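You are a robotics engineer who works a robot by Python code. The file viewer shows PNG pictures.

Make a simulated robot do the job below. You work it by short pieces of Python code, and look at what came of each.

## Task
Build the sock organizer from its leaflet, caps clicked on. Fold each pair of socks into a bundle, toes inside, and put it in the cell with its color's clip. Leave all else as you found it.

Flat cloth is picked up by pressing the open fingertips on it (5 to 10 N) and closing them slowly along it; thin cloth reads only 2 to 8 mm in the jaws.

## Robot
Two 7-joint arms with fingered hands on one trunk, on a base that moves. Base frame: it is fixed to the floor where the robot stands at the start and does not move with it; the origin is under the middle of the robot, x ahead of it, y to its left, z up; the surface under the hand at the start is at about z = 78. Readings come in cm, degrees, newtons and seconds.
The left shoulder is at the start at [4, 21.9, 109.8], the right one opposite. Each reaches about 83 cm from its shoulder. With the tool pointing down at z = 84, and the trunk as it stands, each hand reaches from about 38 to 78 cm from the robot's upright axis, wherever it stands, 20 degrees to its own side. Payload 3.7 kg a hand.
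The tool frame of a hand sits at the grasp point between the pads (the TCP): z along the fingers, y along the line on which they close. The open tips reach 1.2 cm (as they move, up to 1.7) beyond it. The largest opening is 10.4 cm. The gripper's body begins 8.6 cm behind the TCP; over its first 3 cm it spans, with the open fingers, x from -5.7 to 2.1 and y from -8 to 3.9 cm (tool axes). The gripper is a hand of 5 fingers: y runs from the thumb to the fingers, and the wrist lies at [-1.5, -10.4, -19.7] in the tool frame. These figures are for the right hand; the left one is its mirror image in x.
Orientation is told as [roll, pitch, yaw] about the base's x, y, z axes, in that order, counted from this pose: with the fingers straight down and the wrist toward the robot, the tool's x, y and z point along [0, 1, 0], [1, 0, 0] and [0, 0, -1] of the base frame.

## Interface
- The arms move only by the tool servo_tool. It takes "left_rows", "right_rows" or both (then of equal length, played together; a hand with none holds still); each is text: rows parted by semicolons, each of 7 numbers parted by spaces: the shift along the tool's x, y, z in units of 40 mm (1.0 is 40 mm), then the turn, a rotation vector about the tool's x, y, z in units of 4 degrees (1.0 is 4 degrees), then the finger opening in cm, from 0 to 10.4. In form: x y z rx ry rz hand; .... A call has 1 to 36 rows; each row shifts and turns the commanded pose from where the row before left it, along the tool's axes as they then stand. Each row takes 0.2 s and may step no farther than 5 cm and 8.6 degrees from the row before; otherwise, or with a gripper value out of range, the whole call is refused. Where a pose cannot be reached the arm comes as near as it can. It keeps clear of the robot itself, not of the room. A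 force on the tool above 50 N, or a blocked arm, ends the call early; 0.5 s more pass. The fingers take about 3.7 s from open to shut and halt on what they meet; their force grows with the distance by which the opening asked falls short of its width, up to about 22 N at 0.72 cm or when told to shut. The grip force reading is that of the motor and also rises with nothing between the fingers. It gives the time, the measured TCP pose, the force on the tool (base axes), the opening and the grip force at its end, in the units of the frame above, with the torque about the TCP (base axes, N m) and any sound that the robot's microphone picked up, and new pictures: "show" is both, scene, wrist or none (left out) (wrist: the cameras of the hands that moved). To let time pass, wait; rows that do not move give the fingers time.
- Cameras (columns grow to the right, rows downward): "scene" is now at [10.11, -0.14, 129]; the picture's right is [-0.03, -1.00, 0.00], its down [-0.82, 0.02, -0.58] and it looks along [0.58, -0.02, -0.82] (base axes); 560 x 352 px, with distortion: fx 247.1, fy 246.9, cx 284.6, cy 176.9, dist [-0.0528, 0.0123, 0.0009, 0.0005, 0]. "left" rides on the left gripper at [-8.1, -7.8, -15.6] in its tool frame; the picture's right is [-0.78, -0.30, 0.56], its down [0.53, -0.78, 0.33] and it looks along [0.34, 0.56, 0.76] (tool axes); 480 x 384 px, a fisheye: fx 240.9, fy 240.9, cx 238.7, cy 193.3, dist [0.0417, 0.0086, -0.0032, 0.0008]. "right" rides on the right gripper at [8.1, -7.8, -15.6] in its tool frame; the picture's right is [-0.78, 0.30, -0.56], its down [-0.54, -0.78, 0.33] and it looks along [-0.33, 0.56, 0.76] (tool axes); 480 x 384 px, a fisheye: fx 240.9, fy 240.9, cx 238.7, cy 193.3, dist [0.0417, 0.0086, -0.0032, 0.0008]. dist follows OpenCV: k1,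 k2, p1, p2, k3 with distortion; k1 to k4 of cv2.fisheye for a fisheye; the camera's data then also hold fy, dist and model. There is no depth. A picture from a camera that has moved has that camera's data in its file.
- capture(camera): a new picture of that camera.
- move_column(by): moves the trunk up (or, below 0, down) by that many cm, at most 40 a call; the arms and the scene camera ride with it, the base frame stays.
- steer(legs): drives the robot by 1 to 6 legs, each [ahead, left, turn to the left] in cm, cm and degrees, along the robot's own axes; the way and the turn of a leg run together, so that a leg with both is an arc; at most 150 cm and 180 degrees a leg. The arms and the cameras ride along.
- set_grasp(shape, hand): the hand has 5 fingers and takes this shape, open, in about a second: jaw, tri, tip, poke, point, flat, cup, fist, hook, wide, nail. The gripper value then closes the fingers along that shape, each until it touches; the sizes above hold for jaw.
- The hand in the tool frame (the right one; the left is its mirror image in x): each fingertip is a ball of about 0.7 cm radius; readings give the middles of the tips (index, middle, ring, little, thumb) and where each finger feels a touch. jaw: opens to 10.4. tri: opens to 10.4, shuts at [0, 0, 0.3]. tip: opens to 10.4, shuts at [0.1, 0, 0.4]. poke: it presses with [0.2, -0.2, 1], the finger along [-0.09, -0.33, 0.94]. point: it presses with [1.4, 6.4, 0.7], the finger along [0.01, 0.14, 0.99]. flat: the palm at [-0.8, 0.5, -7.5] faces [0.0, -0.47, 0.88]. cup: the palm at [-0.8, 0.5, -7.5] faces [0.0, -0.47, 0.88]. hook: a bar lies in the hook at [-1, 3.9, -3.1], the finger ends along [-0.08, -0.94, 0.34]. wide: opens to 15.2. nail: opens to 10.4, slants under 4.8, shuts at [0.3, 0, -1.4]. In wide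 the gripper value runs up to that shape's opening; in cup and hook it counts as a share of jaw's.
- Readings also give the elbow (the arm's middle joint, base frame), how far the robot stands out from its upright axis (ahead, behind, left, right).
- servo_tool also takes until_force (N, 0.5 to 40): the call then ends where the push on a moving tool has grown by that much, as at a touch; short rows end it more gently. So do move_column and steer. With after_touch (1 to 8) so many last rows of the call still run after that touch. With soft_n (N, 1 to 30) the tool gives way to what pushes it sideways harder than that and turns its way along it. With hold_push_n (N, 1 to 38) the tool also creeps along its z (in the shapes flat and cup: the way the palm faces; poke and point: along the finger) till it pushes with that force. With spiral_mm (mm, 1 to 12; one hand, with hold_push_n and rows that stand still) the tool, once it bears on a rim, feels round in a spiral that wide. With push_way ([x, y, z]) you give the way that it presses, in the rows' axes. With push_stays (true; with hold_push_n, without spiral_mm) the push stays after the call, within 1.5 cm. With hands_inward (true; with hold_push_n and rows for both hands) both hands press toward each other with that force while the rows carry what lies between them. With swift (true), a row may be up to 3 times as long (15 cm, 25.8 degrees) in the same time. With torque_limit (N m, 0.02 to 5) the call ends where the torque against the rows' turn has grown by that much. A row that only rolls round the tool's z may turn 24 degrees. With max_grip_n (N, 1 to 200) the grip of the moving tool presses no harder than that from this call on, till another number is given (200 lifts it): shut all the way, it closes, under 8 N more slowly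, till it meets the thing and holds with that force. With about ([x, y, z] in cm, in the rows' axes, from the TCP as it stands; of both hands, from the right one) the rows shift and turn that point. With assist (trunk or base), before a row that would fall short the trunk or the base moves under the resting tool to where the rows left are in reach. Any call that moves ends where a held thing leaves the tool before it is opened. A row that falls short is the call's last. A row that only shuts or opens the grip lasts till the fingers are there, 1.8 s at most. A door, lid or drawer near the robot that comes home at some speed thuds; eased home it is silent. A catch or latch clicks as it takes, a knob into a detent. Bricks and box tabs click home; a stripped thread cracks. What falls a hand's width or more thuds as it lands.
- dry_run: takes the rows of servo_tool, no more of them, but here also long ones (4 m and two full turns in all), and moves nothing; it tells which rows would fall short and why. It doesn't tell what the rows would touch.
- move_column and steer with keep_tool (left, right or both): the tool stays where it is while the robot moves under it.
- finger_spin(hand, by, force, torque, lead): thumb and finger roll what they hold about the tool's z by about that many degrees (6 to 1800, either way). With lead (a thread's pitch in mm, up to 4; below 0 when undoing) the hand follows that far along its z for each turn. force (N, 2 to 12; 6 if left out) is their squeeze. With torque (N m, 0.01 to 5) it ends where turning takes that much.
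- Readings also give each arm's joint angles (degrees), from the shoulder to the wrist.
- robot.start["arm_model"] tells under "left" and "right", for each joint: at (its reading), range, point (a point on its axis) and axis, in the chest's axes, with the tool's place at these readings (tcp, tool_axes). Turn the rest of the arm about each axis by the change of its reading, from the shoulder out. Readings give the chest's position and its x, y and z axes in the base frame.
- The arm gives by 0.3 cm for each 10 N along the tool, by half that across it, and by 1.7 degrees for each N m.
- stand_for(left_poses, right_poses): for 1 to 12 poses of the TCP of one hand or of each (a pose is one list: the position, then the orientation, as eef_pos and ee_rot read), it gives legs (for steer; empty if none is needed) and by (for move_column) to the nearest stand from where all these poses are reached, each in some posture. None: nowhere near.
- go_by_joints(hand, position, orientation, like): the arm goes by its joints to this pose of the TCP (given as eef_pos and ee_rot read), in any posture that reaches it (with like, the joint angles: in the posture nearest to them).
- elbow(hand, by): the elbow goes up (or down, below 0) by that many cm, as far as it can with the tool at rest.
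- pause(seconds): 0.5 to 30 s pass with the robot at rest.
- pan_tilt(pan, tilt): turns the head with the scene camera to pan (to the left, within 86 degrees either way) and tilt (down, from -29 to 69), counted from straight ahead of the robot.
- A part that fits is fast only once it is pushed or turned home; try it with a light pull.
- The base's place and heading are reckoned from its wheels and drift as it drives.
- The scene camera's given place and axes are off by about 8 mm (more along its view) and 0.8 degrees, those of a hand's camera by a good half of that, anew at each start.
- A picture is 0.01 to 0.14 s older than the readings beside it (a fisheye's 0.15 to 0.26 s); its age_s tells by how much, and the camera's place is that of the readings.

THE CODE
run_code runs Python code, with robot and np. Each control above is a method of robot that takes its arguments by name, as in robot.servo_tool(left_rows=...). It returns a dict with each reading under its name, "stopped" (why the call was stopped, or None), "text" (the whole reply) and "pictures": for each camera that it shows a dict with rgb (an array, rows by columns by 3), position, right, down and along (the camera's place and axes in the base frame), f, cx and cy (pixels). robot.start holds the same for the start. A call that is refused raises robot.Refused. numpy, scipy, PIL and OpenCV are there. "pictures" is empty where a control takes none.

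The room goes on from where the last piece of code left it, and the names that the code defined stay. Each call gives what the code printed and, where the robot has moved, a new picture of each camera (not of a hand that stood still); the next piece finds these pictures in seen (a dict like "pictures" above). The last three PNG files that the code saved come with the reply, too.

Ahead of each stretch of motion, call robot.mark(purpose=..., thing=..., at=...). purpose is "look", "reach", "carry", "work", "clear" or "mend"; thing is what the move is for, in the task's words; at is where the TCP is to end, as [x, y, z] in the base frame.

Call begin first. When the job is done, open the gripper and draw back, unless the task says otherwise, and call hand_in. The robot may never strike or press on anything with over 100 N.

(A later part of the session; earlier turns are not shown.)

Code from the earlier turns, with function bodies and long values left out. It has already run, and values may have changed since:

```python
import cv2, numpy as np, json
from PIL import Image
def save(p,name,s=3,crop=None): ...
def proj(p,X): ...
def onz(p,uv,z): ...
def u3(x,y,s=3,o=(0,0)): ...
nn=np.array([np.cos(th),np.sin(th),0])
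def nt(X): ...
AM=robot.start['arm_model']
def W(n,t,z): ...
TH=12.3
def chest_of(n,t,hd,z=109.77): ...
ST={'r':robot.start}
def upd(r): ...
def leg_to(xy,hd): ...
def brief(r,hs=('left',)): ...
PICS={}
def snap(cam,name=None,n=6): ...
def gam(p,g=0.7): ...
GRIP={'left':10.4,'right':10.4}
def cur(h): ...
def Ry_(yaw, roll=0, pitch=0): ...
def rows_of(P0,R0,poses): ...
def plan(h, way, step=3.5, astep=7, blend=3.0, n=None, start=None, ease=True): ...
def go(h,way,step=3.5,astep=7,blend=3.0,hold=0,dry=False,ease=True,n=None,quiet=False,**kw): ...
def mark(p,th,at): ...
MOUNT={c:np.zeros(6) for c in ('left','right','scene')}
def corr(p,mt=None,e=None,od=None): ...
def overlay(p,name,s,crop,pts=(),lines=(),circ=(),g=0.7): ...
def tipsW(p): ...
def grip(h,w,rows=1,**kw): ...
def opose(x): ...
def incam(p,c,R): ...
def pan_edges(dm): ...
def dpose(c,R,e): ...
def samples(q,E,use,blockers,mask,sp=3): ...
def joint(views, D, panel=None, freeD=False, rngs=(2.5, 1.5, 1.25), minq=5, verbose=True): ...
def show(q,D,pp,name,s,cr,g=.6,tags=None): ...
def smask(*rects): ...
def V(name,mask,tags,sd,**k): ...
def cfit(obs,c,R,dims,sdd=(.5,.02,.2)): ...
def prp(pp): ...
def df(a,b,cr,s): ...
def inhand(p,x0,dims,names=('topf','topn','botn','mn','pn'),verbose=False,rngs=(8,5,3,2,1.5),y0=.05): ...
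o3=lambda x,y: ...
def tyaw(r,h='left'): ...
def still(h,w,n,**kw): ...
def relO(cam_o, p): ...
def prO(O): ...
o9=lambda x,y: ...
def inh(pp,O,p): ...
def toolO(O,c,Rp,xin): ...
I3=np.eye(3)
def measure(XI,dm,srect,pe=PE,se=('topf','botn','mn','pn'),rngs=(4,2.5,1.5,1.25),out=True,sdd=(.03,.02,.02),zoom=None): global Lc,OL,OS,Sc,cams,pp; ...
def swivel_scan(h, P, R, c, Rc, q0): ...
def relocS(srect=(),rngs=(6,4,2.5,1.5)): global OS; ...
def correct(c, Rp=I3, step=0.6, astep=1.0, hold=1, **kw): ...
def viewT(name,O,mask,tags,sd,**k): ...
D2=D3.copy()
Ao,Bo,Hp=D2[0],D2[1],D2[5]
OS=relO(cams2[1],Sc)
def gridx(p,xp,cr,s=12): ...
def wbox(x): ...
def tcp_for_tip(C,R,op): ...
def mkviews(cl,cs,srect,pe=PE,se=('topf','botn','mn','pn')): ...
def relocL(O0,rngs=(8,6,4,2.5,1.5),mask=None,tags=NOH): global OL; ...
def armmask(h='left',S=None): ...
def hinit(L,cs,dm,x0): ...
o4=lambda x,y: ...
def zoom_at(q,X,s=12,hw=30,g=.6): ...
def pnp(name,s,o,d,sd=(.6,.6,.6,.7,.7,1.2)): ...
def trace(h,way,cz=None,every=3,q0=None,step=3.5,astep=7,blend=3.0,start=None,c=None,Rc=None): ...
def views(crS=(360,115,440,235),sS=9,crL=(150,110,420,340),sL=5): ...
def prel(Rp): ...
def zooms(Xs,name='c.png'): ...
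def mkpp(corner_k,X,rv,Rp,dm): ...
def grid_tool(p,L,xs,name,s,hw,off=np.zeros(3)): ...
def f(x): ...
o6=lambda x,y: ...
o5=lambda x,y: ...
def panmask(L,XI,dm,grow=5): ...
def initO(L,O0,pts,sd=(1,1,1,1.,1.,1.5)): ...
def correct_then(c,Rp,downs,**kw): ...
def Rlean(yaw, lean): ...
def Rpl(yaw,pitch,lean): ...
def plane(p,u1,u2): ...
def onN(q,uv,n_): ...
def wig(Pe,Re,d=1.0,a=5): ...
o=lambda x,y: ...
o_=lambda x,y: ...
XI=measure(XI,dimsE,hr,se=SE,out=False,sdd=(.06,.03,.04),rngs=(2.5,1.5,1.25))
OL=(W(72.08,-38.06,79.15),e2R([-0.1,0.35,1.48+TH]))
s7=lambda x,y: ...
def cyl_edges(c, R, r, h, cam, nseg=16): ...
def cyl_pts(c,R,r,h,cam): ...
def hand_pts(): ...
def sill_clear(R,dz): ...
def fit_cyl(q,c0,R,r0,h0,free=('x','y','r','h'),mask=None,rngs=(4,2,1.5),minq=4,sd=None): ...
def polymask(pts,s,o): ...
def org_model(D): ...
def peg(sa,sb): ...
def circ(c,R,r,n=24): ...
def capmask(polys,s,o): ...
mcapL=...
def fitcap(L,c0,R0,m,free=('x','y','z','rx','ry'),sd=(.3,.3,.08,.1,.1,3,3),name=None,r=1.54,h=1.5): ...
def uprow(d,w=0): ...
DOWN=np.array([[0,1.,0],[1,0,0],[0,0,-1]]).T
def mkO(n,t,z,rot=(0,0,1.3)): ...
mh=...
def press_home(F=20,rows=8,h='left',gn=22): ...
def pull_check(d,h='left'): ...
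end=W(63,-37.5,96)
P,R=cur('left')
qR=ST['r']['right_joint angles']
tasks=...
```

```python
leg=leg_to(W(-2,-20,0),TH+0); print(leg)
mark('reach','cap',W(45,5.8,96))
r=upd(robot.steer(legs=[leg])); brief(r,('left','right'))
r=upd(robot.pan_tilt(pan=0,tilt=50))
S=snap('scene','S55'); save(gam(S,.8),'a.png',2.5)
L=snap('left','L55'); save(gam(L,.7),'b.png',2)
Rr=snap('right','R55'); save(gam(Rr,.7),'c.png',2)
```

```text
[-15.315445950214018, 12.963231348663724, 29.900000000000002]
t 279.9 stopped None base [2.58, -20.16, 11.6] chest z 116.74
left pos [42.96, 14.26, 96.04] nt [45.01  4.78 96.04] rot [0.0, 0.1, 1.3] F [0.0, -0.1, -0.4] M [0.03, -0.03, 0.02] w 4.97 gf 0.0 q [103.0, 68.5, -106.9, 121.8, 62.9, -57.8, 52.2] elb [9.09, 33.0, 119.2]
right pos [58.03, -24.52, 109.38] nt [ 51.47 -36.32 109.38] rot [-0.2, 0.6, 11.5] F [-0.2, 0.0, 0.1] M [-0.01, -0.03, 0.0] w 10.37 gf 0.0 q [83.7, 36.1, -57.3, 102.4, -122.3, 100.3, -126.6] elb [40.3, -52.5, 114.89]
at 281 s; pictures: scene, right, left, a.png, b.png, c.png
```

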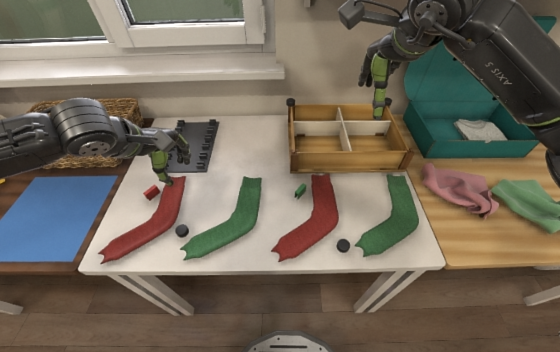

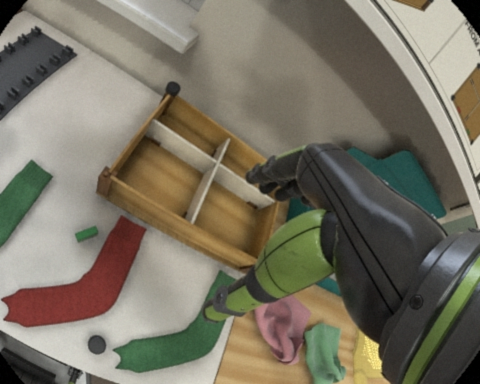

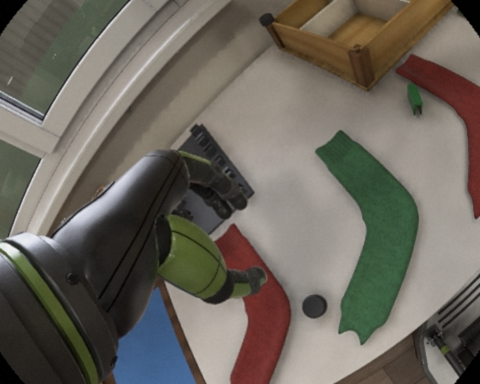

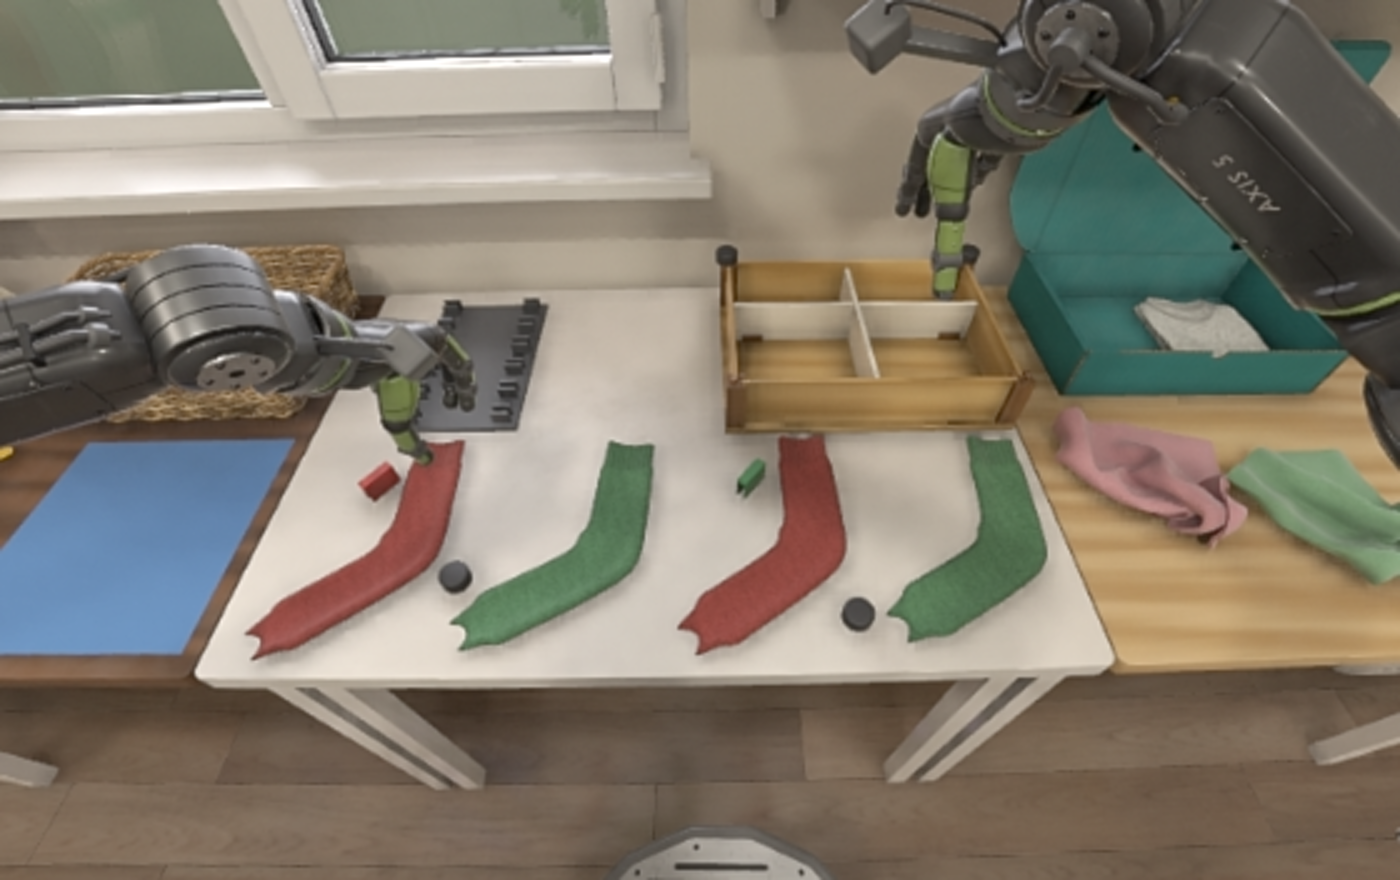

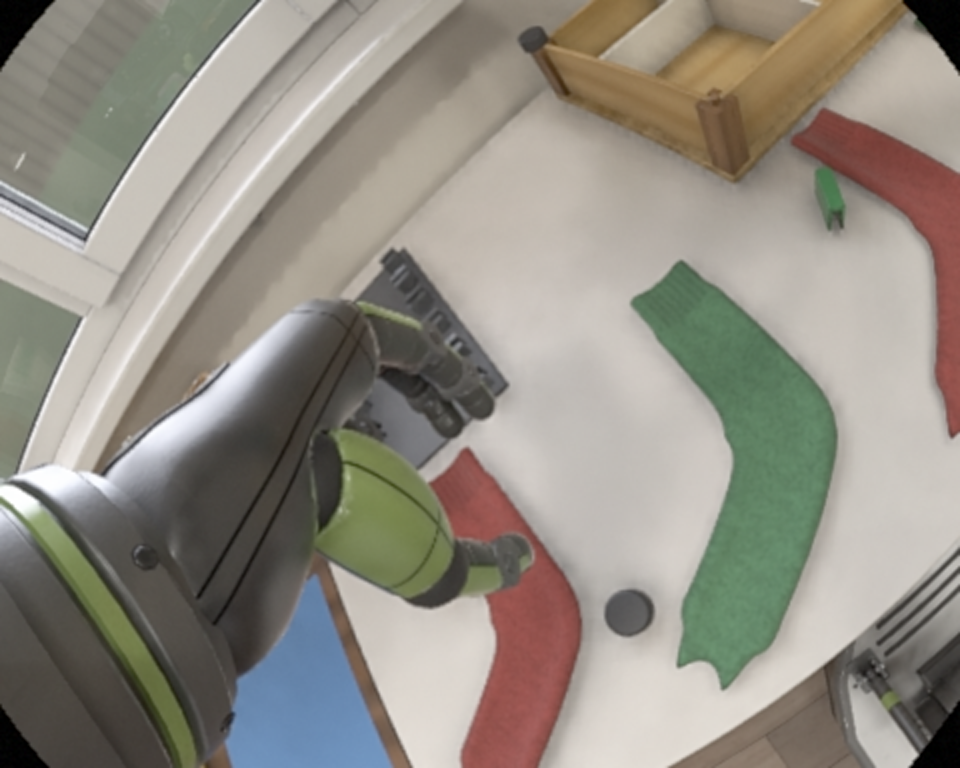

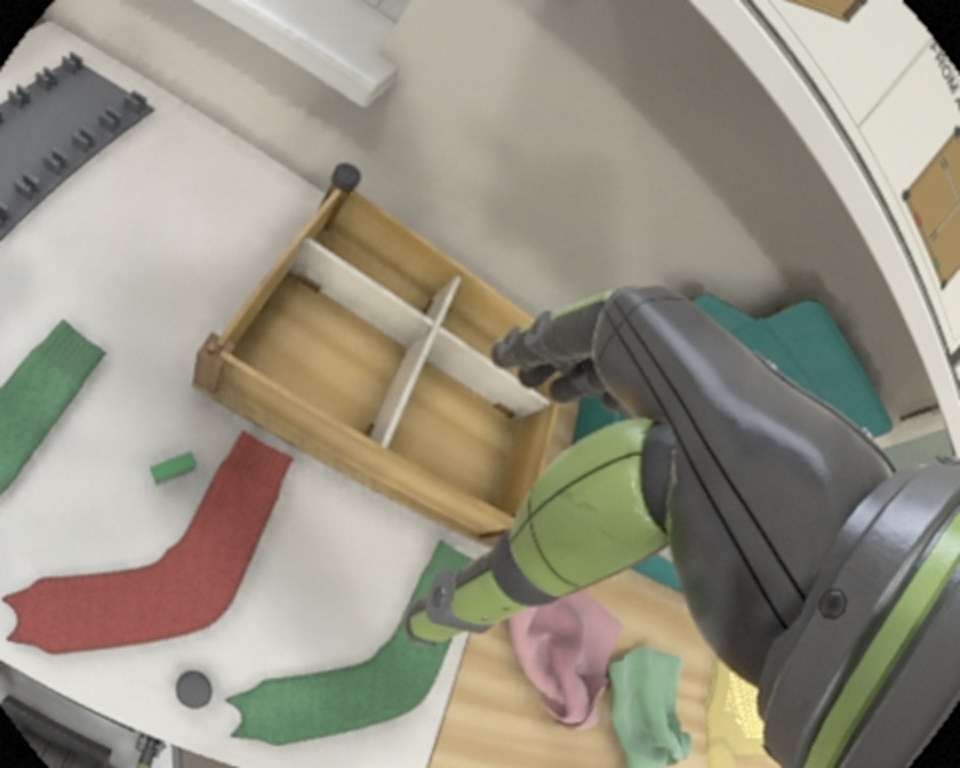

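```python
S,cS=relocS(srect=[(340,0,560,118)],rngs=(8,6,4,2.5,1.5))
qS=corr(S); qq=incam(qS,*OS); im=show(qq,D2,None,'a.png',7,(275,90,425,185))
for nm,uv in (('cap1',(455/2.5,576/2.5)),('cap2',(858/2.5,613/2.5))):
    print(nm,nt(onz(qS,np.array(uv)-.3,78.3)))
L=PICS['L55']; q=corr(L)
for z in (77.5,78.2):
    X=onz(q,(314.5,306),z+.75); X[2]=z
    c,R_,r_,h_=fit_cyl(q,X,DOWN,1.55,1.5,free=('x','y','r','h')); print(z,nt(c),r_,h_)
print(MOUNT)
```

```text
v0o n106 rms0.22
view shifts [[-1.31, 0.08, 0.11, -0.01, -0.01, 0.49]]
org [ 72.92 -39.35  78.4 ] [0.07 0.36 1.09]
cap1 [38.8   7.65 78.3 ]
cap2 [ 34.56 -34.11  78.3 ]
cyl n 42 rms 0.10 77.5 [39.39  8.22 77.5 ] 1.6016973623977735 1.320910773569706
cyl n 42 rms 0.10 78.2 [39.32  8.02 78.2 ] 1.5689212332718265 1.2944473567664334
{'left': array([-0.15, -0.14,  0.03, -0.34, -0.26,  0.13]), 'right': array([-0.01,  0.1 ,  0.26,  0.12,  0.24,  0.09]), 'scene': array([-0.65,  0.52, -0.41,  0.16, -0.54, -0.25])}
at 281 s; pictures: a.png
```

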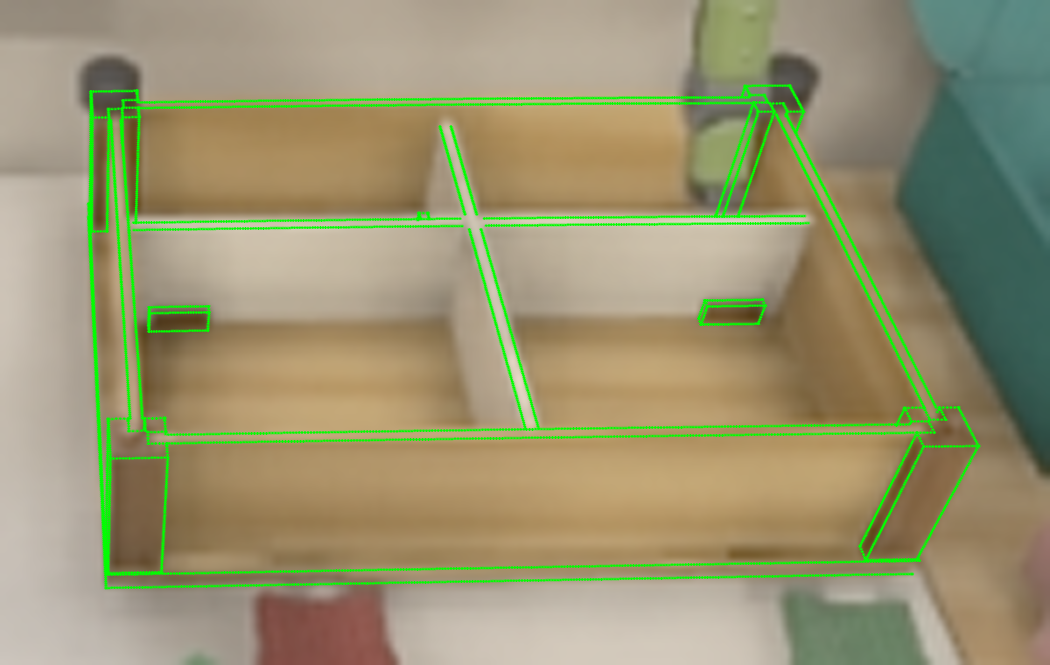

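```python
R3=Rpl(-25,-1,0)
capW=W(39.3,8.0,78.2)
Pt=capW+[0,0,.9]-R3@np.array([0.0,.05,.35]); print(nt(Pt))
mark('reach','cap',Pt)
r=go('left',[(np.r_[Pt[:2],86.5],R3,5),(np.r_[Pt[:2],82.3],R3,5)],step=3,blend=2,hold=1)
L=snap('left','L56'); q=corr(L); P,R=cur('left')
for z in (77.5,78.2):
    X=capW.copy(); X[2]=z
    c,R_,r_,h_=fit_cyl(q,X,DOWN,1.55,1.48,free=('x','y','r','h'),rngs=(10,6,4,2,1.5))
    print(z,nt(c),r_,h_,R.T@(c+[0,0,.8]-P))
E=cyl_edges(c,R_,r_,h_,q['position']); u=proj(q,c).astype(int)
overlay(q,'a.png',8,(u[0]-62,u[1]-55,u[0]+42,u[1]+49),lines=[(a,b) for e in E.values() for a,b in zip(e[:-1],e[1:])],g=.5)
```

```text
[39.25  8.02 79.45]
t 283.9 stopped None base [2.59, -20.16, 11.6] chest z 116.74
left pos [36.7, 16.24, 82.36] nt [39.32  8.05 82.36] rot [0.0, -1.2, -12.6] F [-0.2, -0.7, 0.0] M [0.11, -0.02, 0.08] w 4.97 gf 0.0 q [83.7, 78.0, -114.4, 120.9, 44.5, -31.9, 42.2] elb [3.8, 33.79, 114.98]
  | left joints allow a turn about the tool's z of: [0.0, -130.0]
cyl n 42 rms 0.19 77.5 [39.76  7.85 77.5 ] 1.609275640483336 1.4898143439372817 [0.01 0.4  4.07]
cyl n 42 rms 0.19 78.2 [39.38  7.72 78.2 ] 1.5538682384789448 1.4399365877815886 [-0.27  0.13  3.36]
at 284 s; pictures: scene, left, a.png
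```

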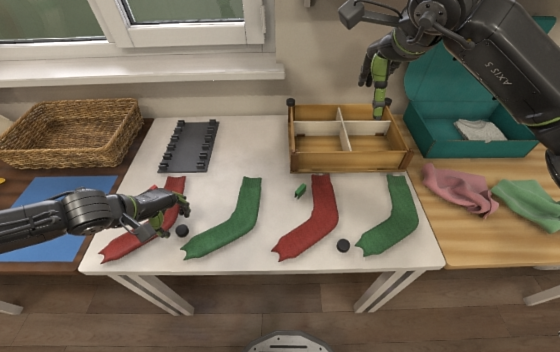

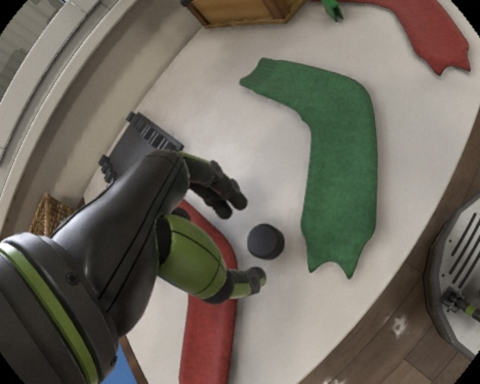

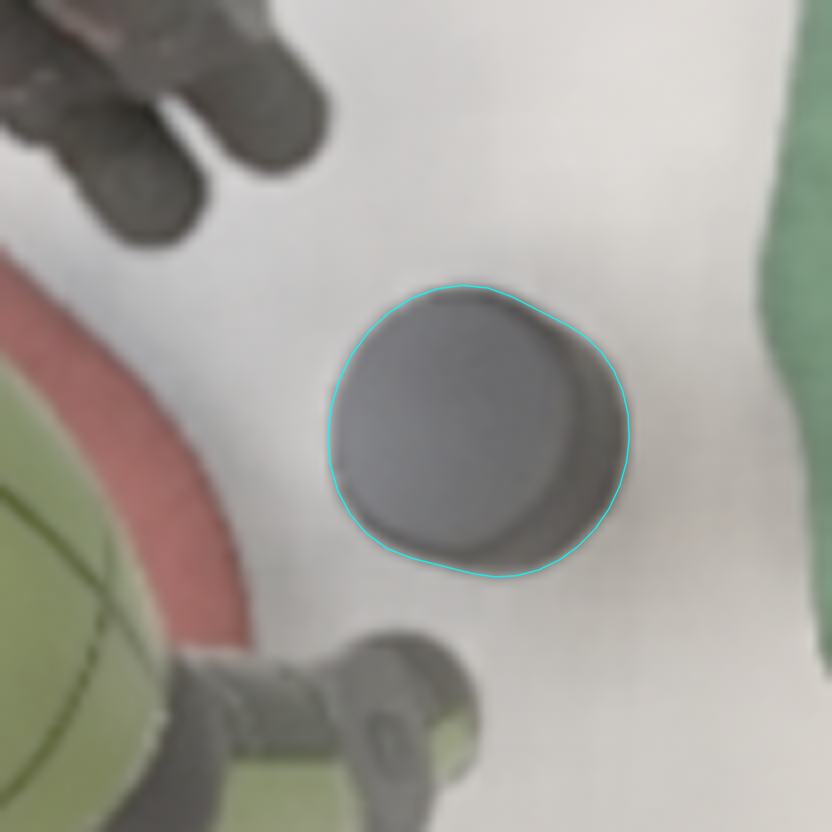

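```python
capW=W(39.38,7.72,78.2)
Pt=capW+[0,0,.9]-R3@np.array([0.0,.05,.35])
mark('reach','cap',Pt)
r=go('left',[(np.r_[Pt[:2],81],R3,4.7),(Pt-[0,0,.8],R3,4.7)],step=.8,blend=.5,until_force=2.5)
P,R=cur('left')
if r['stopped'] and abs(P[2]-79.5)<.6:
    r=grip('left',0,rows=2,max_grip_n=14)
L=snap('left','L57'); P,R=cur('left')
c0=R.T@(capW-P); RC=R.T@DOWN; print(c0)
c,Rc_=fitcap(L,c0,RC,mcapL,name='a.png',sd=(.3,.3,.15,.1,.1,3,3))
```

```text
t 286.1 stopped stopped in row 7 (left hand): the force on the tool changed by as much as was asked; the commanded pose now lies on the row's line, as far along as the tool got base [2.59, -20.16, 11.6] chest z 116.76
left pos [36.78, 15.91, 79.4] nt [39.33  7.71 79.4 ] rot [0.0, -1.1, -12.7] F [0.1, -0.5, 1.0] M [0.06, 0.02, 0.04] w 4.68 gf 0.0 q [80.7, 74.7, -117.0, 117.9, 35.4, -28.8, 50.4] elb [5.48, 33.59, 114.3]
  | left_touch: [-, -, -, -, [-0.47, -3.47, 1.2]]
  | left joints allow a turn about the tool's z of: [10.0, -140.0]
  | stopped in row 7 (left hand): the force on the tool changed by as much as was asked; the commanded pose now lies on the row's line, as far along as the tool got
t 288.2 stopped None base [2.59, -20.16, 11.6] chest z 116.76
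left pos [36.77, 15.95, 79.42] nt [39.32  7.75 79.42] rot [0.0, -1.2, -12.7] F [-0.2, -0.5, 1.2] M [0.05, 0.01, 0.05] w 2.12 gf 9.7 q [80.7, 74.7, -117.1, 117.9, 35.5, -28.7, 50.2] elb [5.48, 33.59, 114.3]
  | left_mean force: [-0.39, -0.42, 1.52]
  | left_touch: [[-0.8, 1.41, 0.36], [0.53, 1.15, 0.31], -, -, [-0.26, -1.83, 0.51]]
  | right_mean force: [-0.13, 0.18, -0.04]
  | left joints allow a turn about the tool's z of: [10.0, -140.0]
  tips [[-0.99, 1.82, 0.5], [0.89, 1.5, 0.22], [2.48, -0.76, -6.12], [3.63, -0.82, -6.69], [-0.06, -2.17, 0.22]]
[-0.    0.04  1.22]
cyl n 24 rms 0.26 cap [-0.23 -0.05  1.27] tilt vs world [0.5 1.8]
at 288 s; pictures: scene, left, a.png
```

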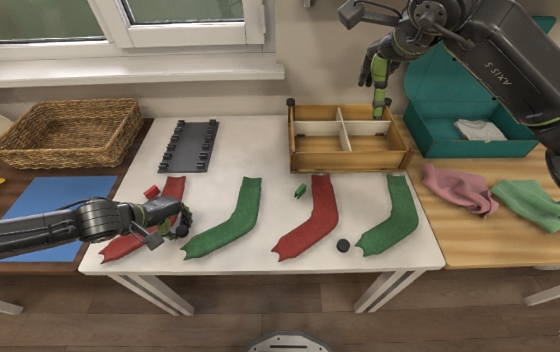

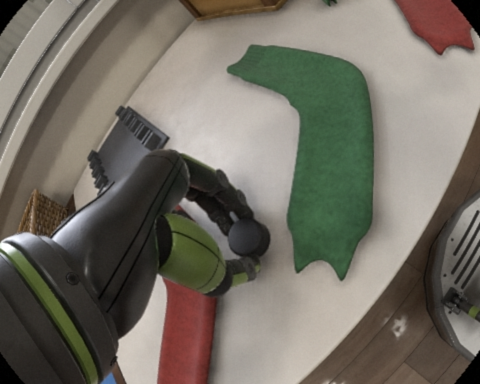

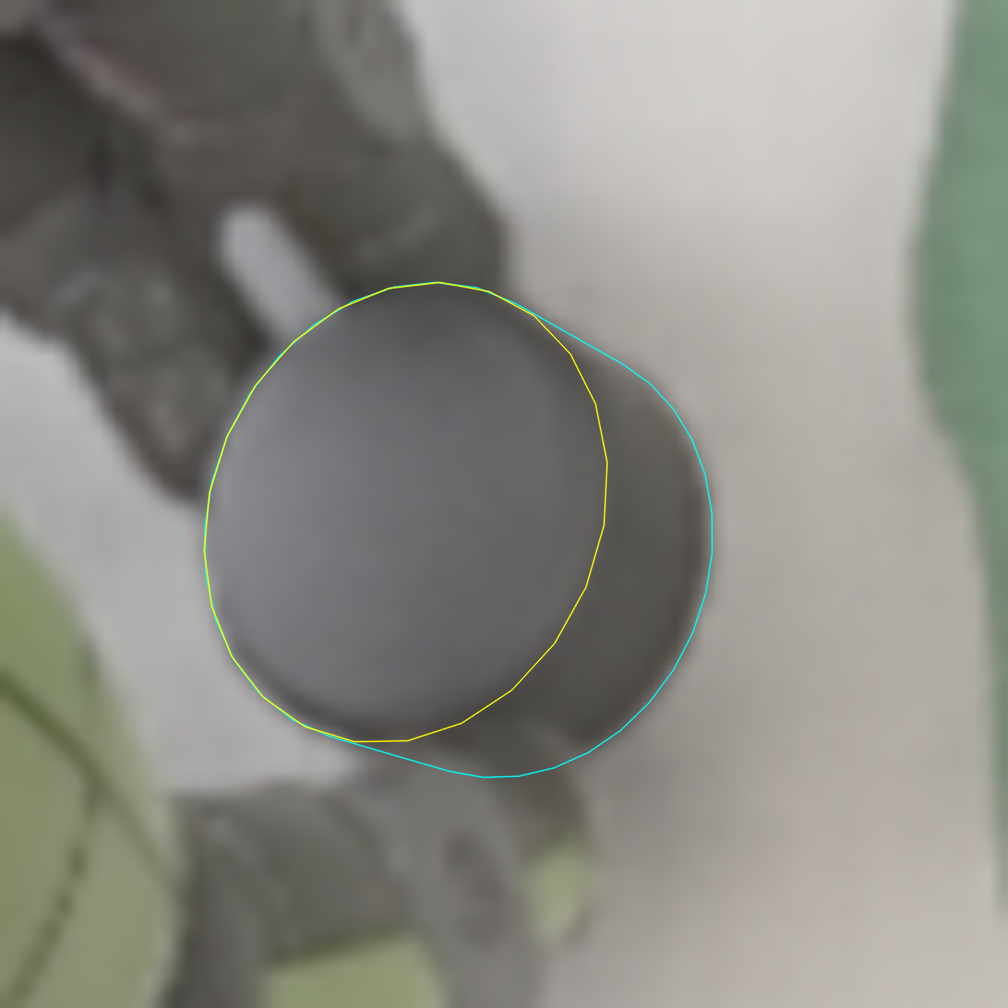

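```python
cC=c; RC=Rc_
def go2(wl,wr,step=3.5,astep=7,blend=3.0,hold=0,dry=False,n=None,ease=True,quiet=False,**kw):
    if n is None: n=max(len(plan('left',wl,step,astep,blend,ease=ease)[1]),len(plan('right',wr,step,astep,blend,ease=ease)[1]))
    (PL,RL),pl=plan('left',wl,step,astep,blend,n=n,ease=ease); (PR,RR),pr=plan('right',wr,step,astep,blend,n=n,ease=ease)
    pl=pl+[pl[-1]]*hold; pr=pr+[pr[-1]]*hold
    if dry:
        r=robot.dry_run(left_rows=rows_of(PL,RL,pl[:36]),right_rows=rows_of(PR,RR,pr[:36])); print(len(pl),r['text']); return r
    while pl:
        a,pl=pl[:36],pl[36:]; b,pr=pr[:36],pr[36:]
        r=upd(robot.servo_tool(left_rows=rows_of(PL,RL,a),right_rows=rows_of(PR,RR,b),**kw)); GRIP['left']=a[-1][2]; GRIP['right']=b[-1][2]
        PL,RL=a[-1][:2]; PR,RR=b[-1][:2]
        if r['stopped']: break
    if not quiet: brief(r,('left','right'))
    return r
pgFL=OS[0]+OS[1]@peg(1,-1); pgFR=OS[0]+OS[1]@peg(-1,-1); print(nt(pgFL),nt(pgFR),GRIP)
P,R=cur('left'); RB=Rpl(-20,-1,0)
wl=[(P+[0,0,6],R,0),(W(50,-8,92),RB,0),(W(59.9,-21.6,92.2),RB,0)]
R2=Rpl(45,-1,0)
wr=[(W(37,-35,95),Rpl(35,0,0),5),(W(34.5,-34.1,83),R2,5)]
trace('right',wr,every=2); trace('left',wl,every=4)
r=go2(wl,wr,dry=True)
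```

```text
[ 59.93 -22.08  85.67] [ 60.6  -57.13  85.63] {'left': 0, 'right': 10.4}
0 [ 51. -36. 109.] [  82   37  -57  104 -122   99 -127] err 0.00 mg 16
2 [ 46. -36. 104.] [  75   44  -57  116 -120   93 -131] err 0.01 mg 22
4 [ 42. -35. 100.] [  67   51  -57  126 -119   84 -136] err 0.01 mg 18
6 [ 38. -35.  95.] [  59   57  -59  133 -121   74 -143] err 0.01 mg 11
8 [ 36. -35.  89.] [  51   59  -64  133 -128   63 -149] err 0.01 mg 11
10 [ 35. -34.  84.] [  44   59  -68  130 -135   55 -154] err 0.01 mg 14
11 [ 34. -34.  83.] [  43   59  -69  129 -136   53 -154] err 0.00 mg 15
0 [39.  8. 81.] [  83   75 -117  119   39  -29   48] err 0.02 mg 25
4 [43.  2. 88.] [  92   66 -112  121   50  -44   51] err 0.01 mg 23
8 [50. -9. 92.] [  94   43 -106  108   56  -53   60] err 0.01 mg 36
12 [ 58. -19.  92.] [  92   20 -103   81   63  -52   55] err 0.02 mg 43
14 [ 60. -22.  92.] [  91   14 -102   73   65  -52   52] err 0.01 mg 37
15 every row is in reach
left fingertips at the last pose, as now bent (base frame): [[64.7, -9.7, 91.4], [64.7, -7.8, 91.6], [62.6, -5.9, 98.0], [62.7, -4.8, 98.6], [60.9, -8.1, 91.6]]
right fingertips at the last pose, as now bent (base frame): [[43.5, -20.8, 82.9], [45.0, -21.6, 82.8], [46.4, -22.6, 83.2], [47.6, -23.6, 85.1], [37.7, -31.0, 82.8]]
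at 288 s; pictures: scene
```

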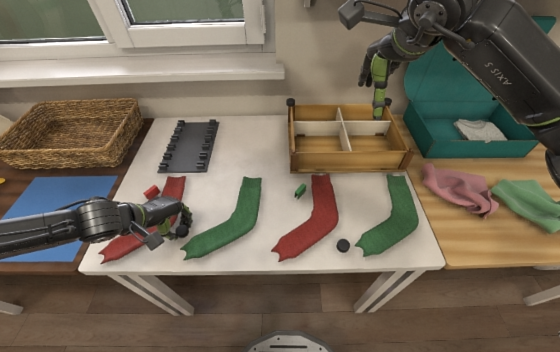

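```python
mark('carry','cap',wl[-1][0])
r=upd(robot.set_grasp(shape='tri',hand='right'))
r=go2(wl,wr,step=3.2,hold=1)
L=snap('left','L58'); Rr=snap('right','R58'); save(gam(L,.6),'a.png',2); save(gam(Rr,.6),'b.png',2); print(r['right_fingertips'])
```

```text
t 293.3 stopped None base [2.59, -20.16, 11.6] chest z 117.04
left pos [63.1, -8.43, 91.95] nt [ 59.86 -21.68  91.95] rot [0.2, -0.7, -7.8] F [-0.2, -0.1, -0.2] M [0.03, -0.03, 0.04] w 2.05 gf 10.2 q [90.5, 14.3, -101.4, 73.2, 64.3, -52.2, 51.7] elb [31.3, 14.19, 117.0]
right pos [40.87, -26.08, 83.1] nt [ 34.38 -34.19  83.1 ] rot [0.0, -1.0, 57.3] F [-0.2, 0.2, 0.1] M [-0.03, -0.02, -0.01] w 4.97 gf 0.1 q [42.3, 59.3, -68.4, 129.9, -136.4, 53.6, -154.1] elb [28.31, -64.09, 104.39]
  | left_touch: [[-0.82, 1.37, 0.43], [0.55, 0.96, 0.37], -, -, [-0.14, -1.81, 0.3]]
  | left joints allow a turn about the tool's z of: [70.0, -80.0]
  | right joints allow a turn about the tool's z of: [340.0, -10.0]
[[0.86, 3.23, 0.43], [-0.75, 3.2, 0.37], [-2.4, -0.71, -5.53], [-3.53, -0.83, -6.23], [-0.02, -3.3, 0.26]]
at 293 s; pictures: scene, right, left, a.png, b.png
```

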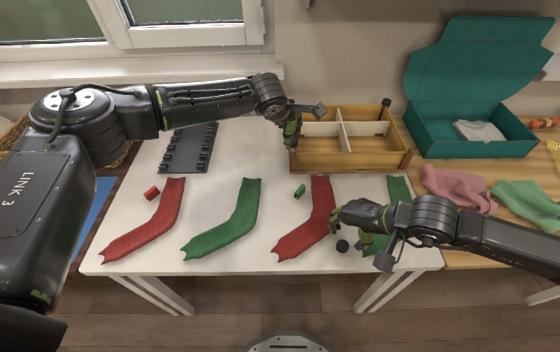

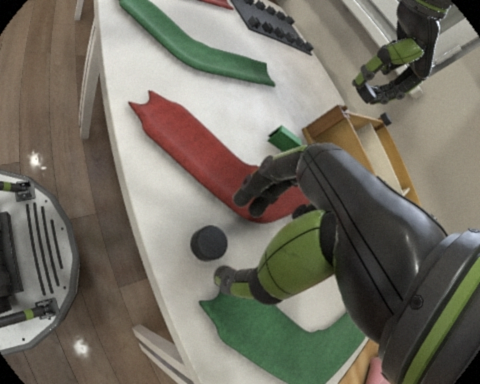

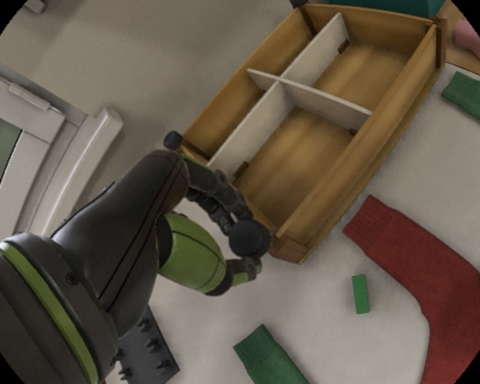

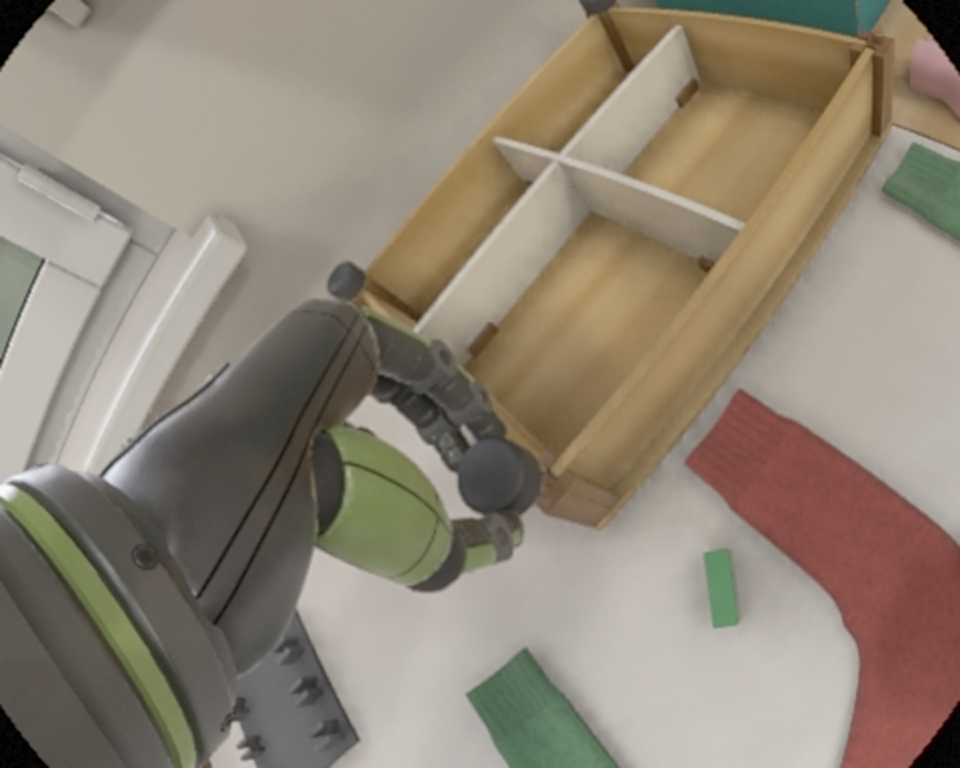

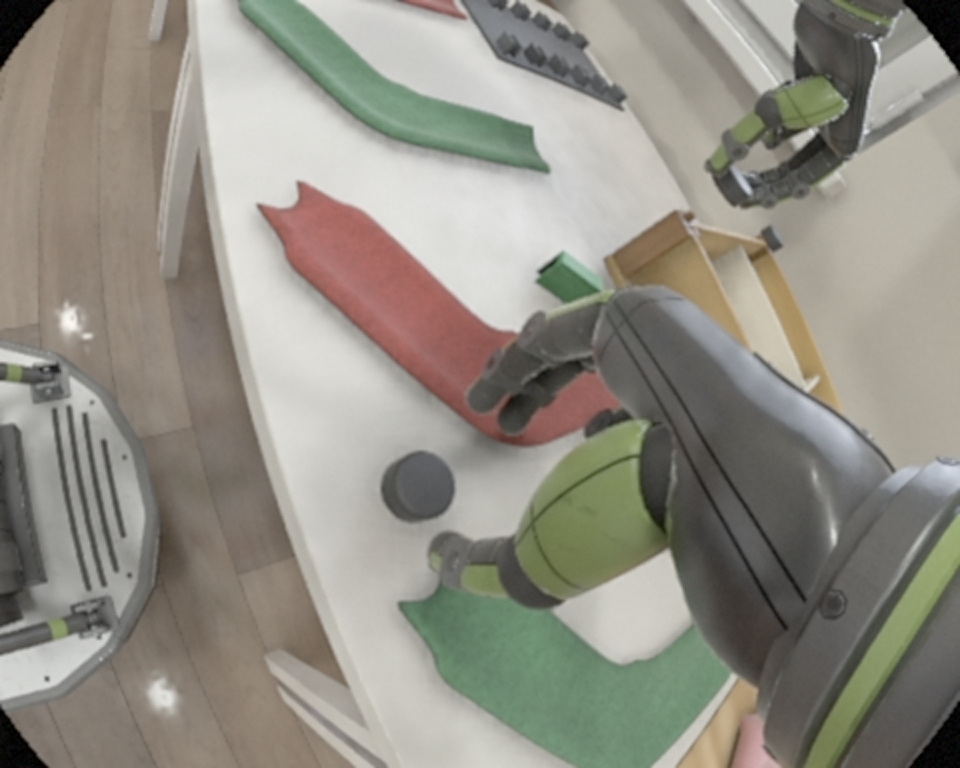

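```python
O0=mkO(72.5,-38.9,79.3,(0,0,1.1))
pts=[((0,3.67,-5.97),u3(560,160,2,(0,0))),((0,Bo-.3,-5.97),u3(498,141,2,(0,0))),((Ao-.4,-Bo,-7.08),u3(559,470,2,(0,0))),((-(Ao-.4),-Bo,-7.08),u3(870,50,2,(0,0))),((-(Ao-.3),3.67,-5.97),u3(679,27,2,(0,0)))]
O1=initO(L,O0,pts,sd=(1,1,.5,.5,.5,.7)); prO(O1)
L,cL=relocL(O1,rngs=(3,2,1.5),mask=mh)
qq=incam(corr(L),*OL); im=show(qq,D2,None,'b.png',4,(160,0,460,280))
c,Rc_=fitcap(L,cC,RC,mcapL,name=None,sd=(.3,.3,.15,.1,.1,3,3))
P,R=cur('left'); pg=OL[0]+OL[1]@peg(1,-1); print(nt(pg),nt(P+R@c))
im1=overlay(qq,None,12,(240,215,315,275),lines=circ(peg(1,-1),I3,.4)+circ(peg(1,-1)-[0,0,.7],I3,.4),g=.5)
Image.fromarray(im1).save('a.png')
q=corr(Rr); PR,RR=cur('right')
for z in (77.0,77.5,78.2):
    X=onz(q,(209,243),z+.75); X[2]=z
    c2,R_,r_,h_=fit_cyl(q,X,DOWN,1.55,1.48,free=('x','y','r','h'))
    print(z,nt(c2),r_,h_,RR.T@(c2+[0,0,.8]-PR))
E=cyl_edges(c2,R_,r_,h_,q['position']); u=proj(q,c2).astype(int)
overlay(q,'c.png',8,(u[0]-32,u[1]-65,u[0]+82,u[1]+59),lines=[(a,b) for e in E.values() for a,b in zip(e[:-1],e[1:])],circ=[(x,.75) for x in tipsW(Rr)[[0,1,4]]],g=.5)
```

```text
initO [-0.47  0.91  0.82 -0.38  0.48  0.29] [ 1.3  0.1 -0.3 -0.1 -0.4  0.8 -1.1 -1.   0.6 -0.2]
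org [ 73.42 -39.35  78.48] [ 0.48 -0.38  0.8 ]
v0o n180 rms0.26
view shifts [[0.29, -0.17, -0.57, -0.38, 0.62, 0.1]]
org [ 73.24 -39.07  79.05] [ 1.1  -0.76  0.7 ]
cyl n 25 rms 0.11 cap [-0.24 -0.09  1.33] tilt vs world [-0.3  1.4]
[ 60.23 -21.84  86.38] [ 59.7  -21.87  90.62]
cyl n 42 rms 0.14 77.0 [ 34.9 -33.8  77. ] 1.6462901098022764 1.50358415193909 [-0.1   0.55  5.31]
cyl n 42 rms 0.14 77.5 [ 34.63 -33.81  77.5 ] 1.607398796059605 1.470119607677497 [0.09 0.36 4.81]
cyl n 42 rms 0.14 78.2 [ 34.24 -33.82  78.2 ] 1.5530218868434744 1.4228783986309452 [0.36 0.09 4.1 ]
at 293 s; pictures: b.png, a.png, c.png
```

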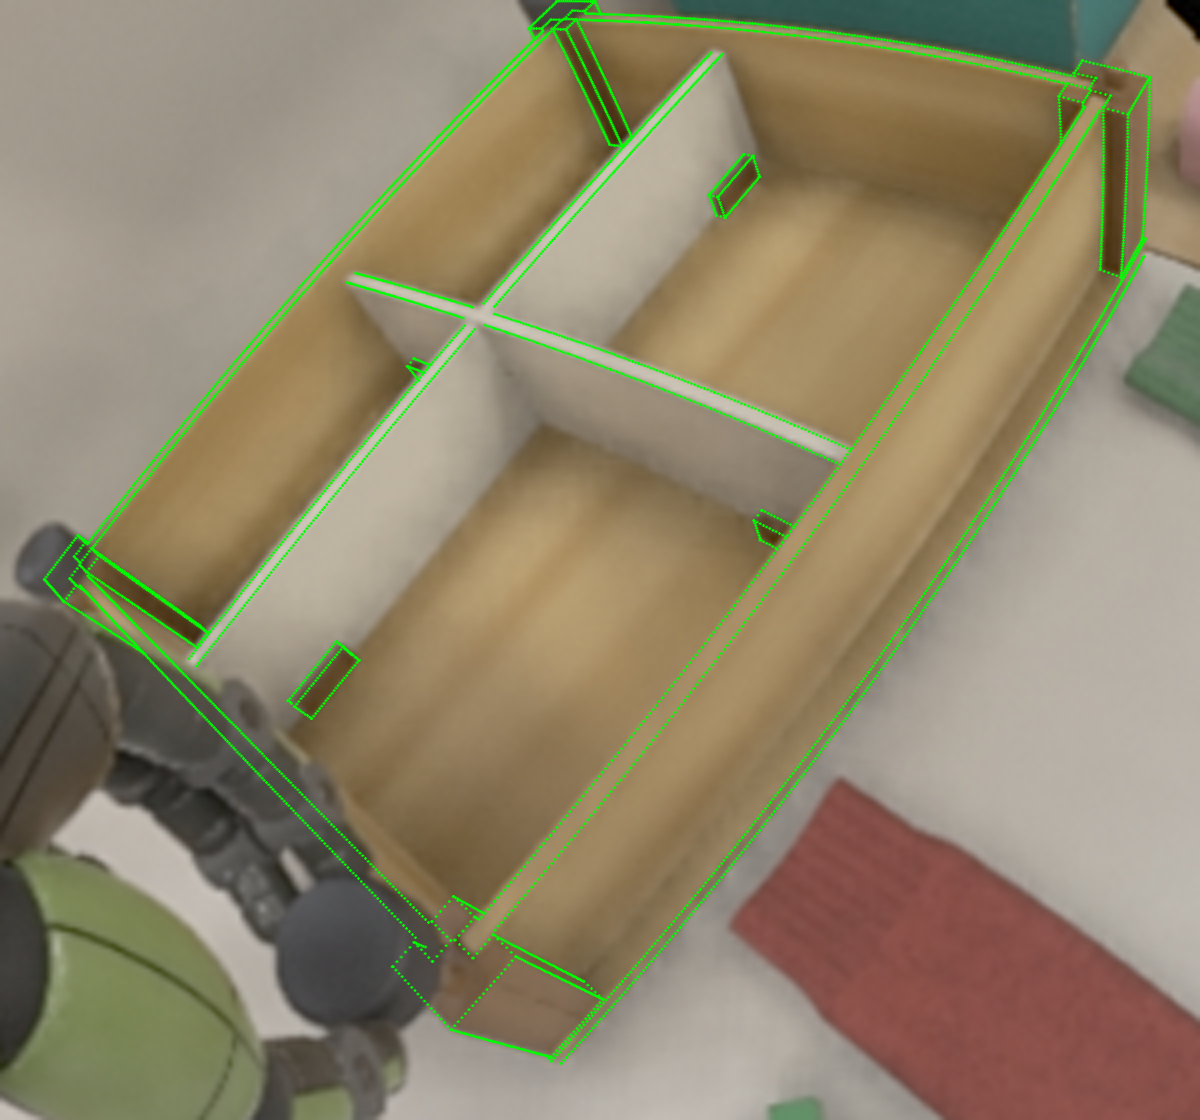

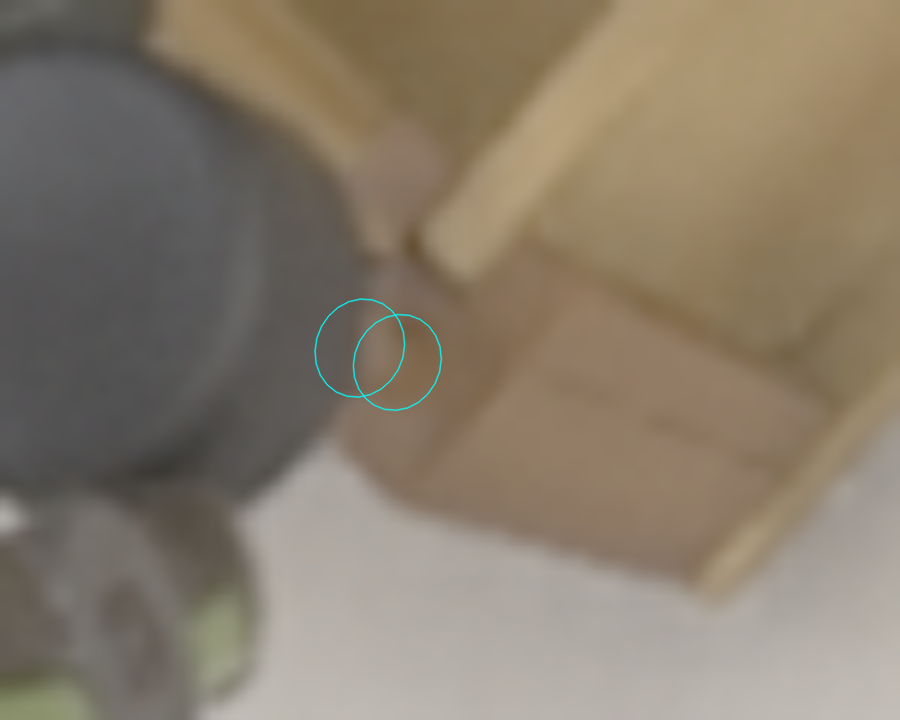

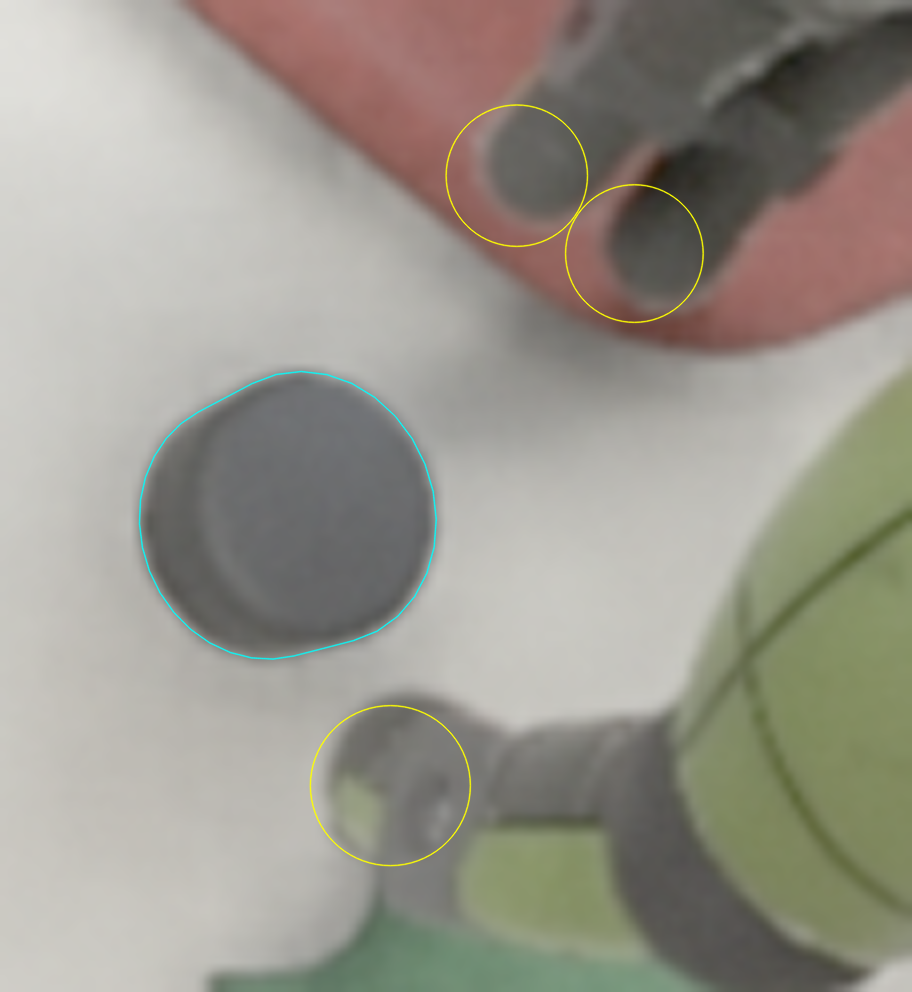

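```python
cC=c; RC=Rc_
P,R=cur('left')
Pt=pg-R@cC; print(nt(Pt))
mark('work','cap',Pt)
r=go('left',[(Pt+[0,0,1.9],R,0),(Pt+[0,0,-.5],R,0)],step=.6,blend=.4,until_force=4,hold=1)
L=snap('left','L59'); P,R=cur('left'); print(nt(P+R@cC)); save(gam(L,.6),'b.png',8,(200,190,330,310))
def tipover(p,name=None):
    q=corr(p); cr=(195,175,285,305) if p['cam']=='left' else (195,175,285,305)
    return overlay(q,name,8,cr,circ=[(x,.62) for x in tipsW(p)[[0,1,4]]],g=.5)
Image.fromarray(np.hstack([tipover(PICS['L56'])[:,::-1],tipover(PICS['R58'])])).save('a.png')
```

```text
[ 60.38 -21.64  87.71]
t 295.7 stopped stopped in row 8 (left hand): the force on the tool changed by as much as was asked; the commanded pose now lies on the row's line, as far along as the tool got base [2.59, -20.16, 11.6] chest z 116.7
left pos [63.66, -8.25, 88.73] nt [ 60.44 -21.62  88.73] rot [0.1, -0.7, -7.8] F [-0.4, -0.1, 0.4] M [0.03, -0.09, 0.05] w 2.23 gf 11.9 q [88.2, 13.0, -103.4, 70.0, 63.3, -48.8, 51.7] elb [31.51, 13.5, 115.3]
  | left_touch: [[-0.69, 1.23, 0.4], [0.59, 1.02, 0.26], -, -, [-0.08, -1.88, 0.29]]
  | left joints allow a turn about the tool's z of: [60.0, -80.0]
  | stopped in row 8 (left hand): the force on the tool changed by as much as was asked; the commanded pose now lies on the row's line, as far along as the tool got
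[ 60.29 -21.82  87.4 ]
at 296 s; pictures: scene, left, b.png, a.png
```

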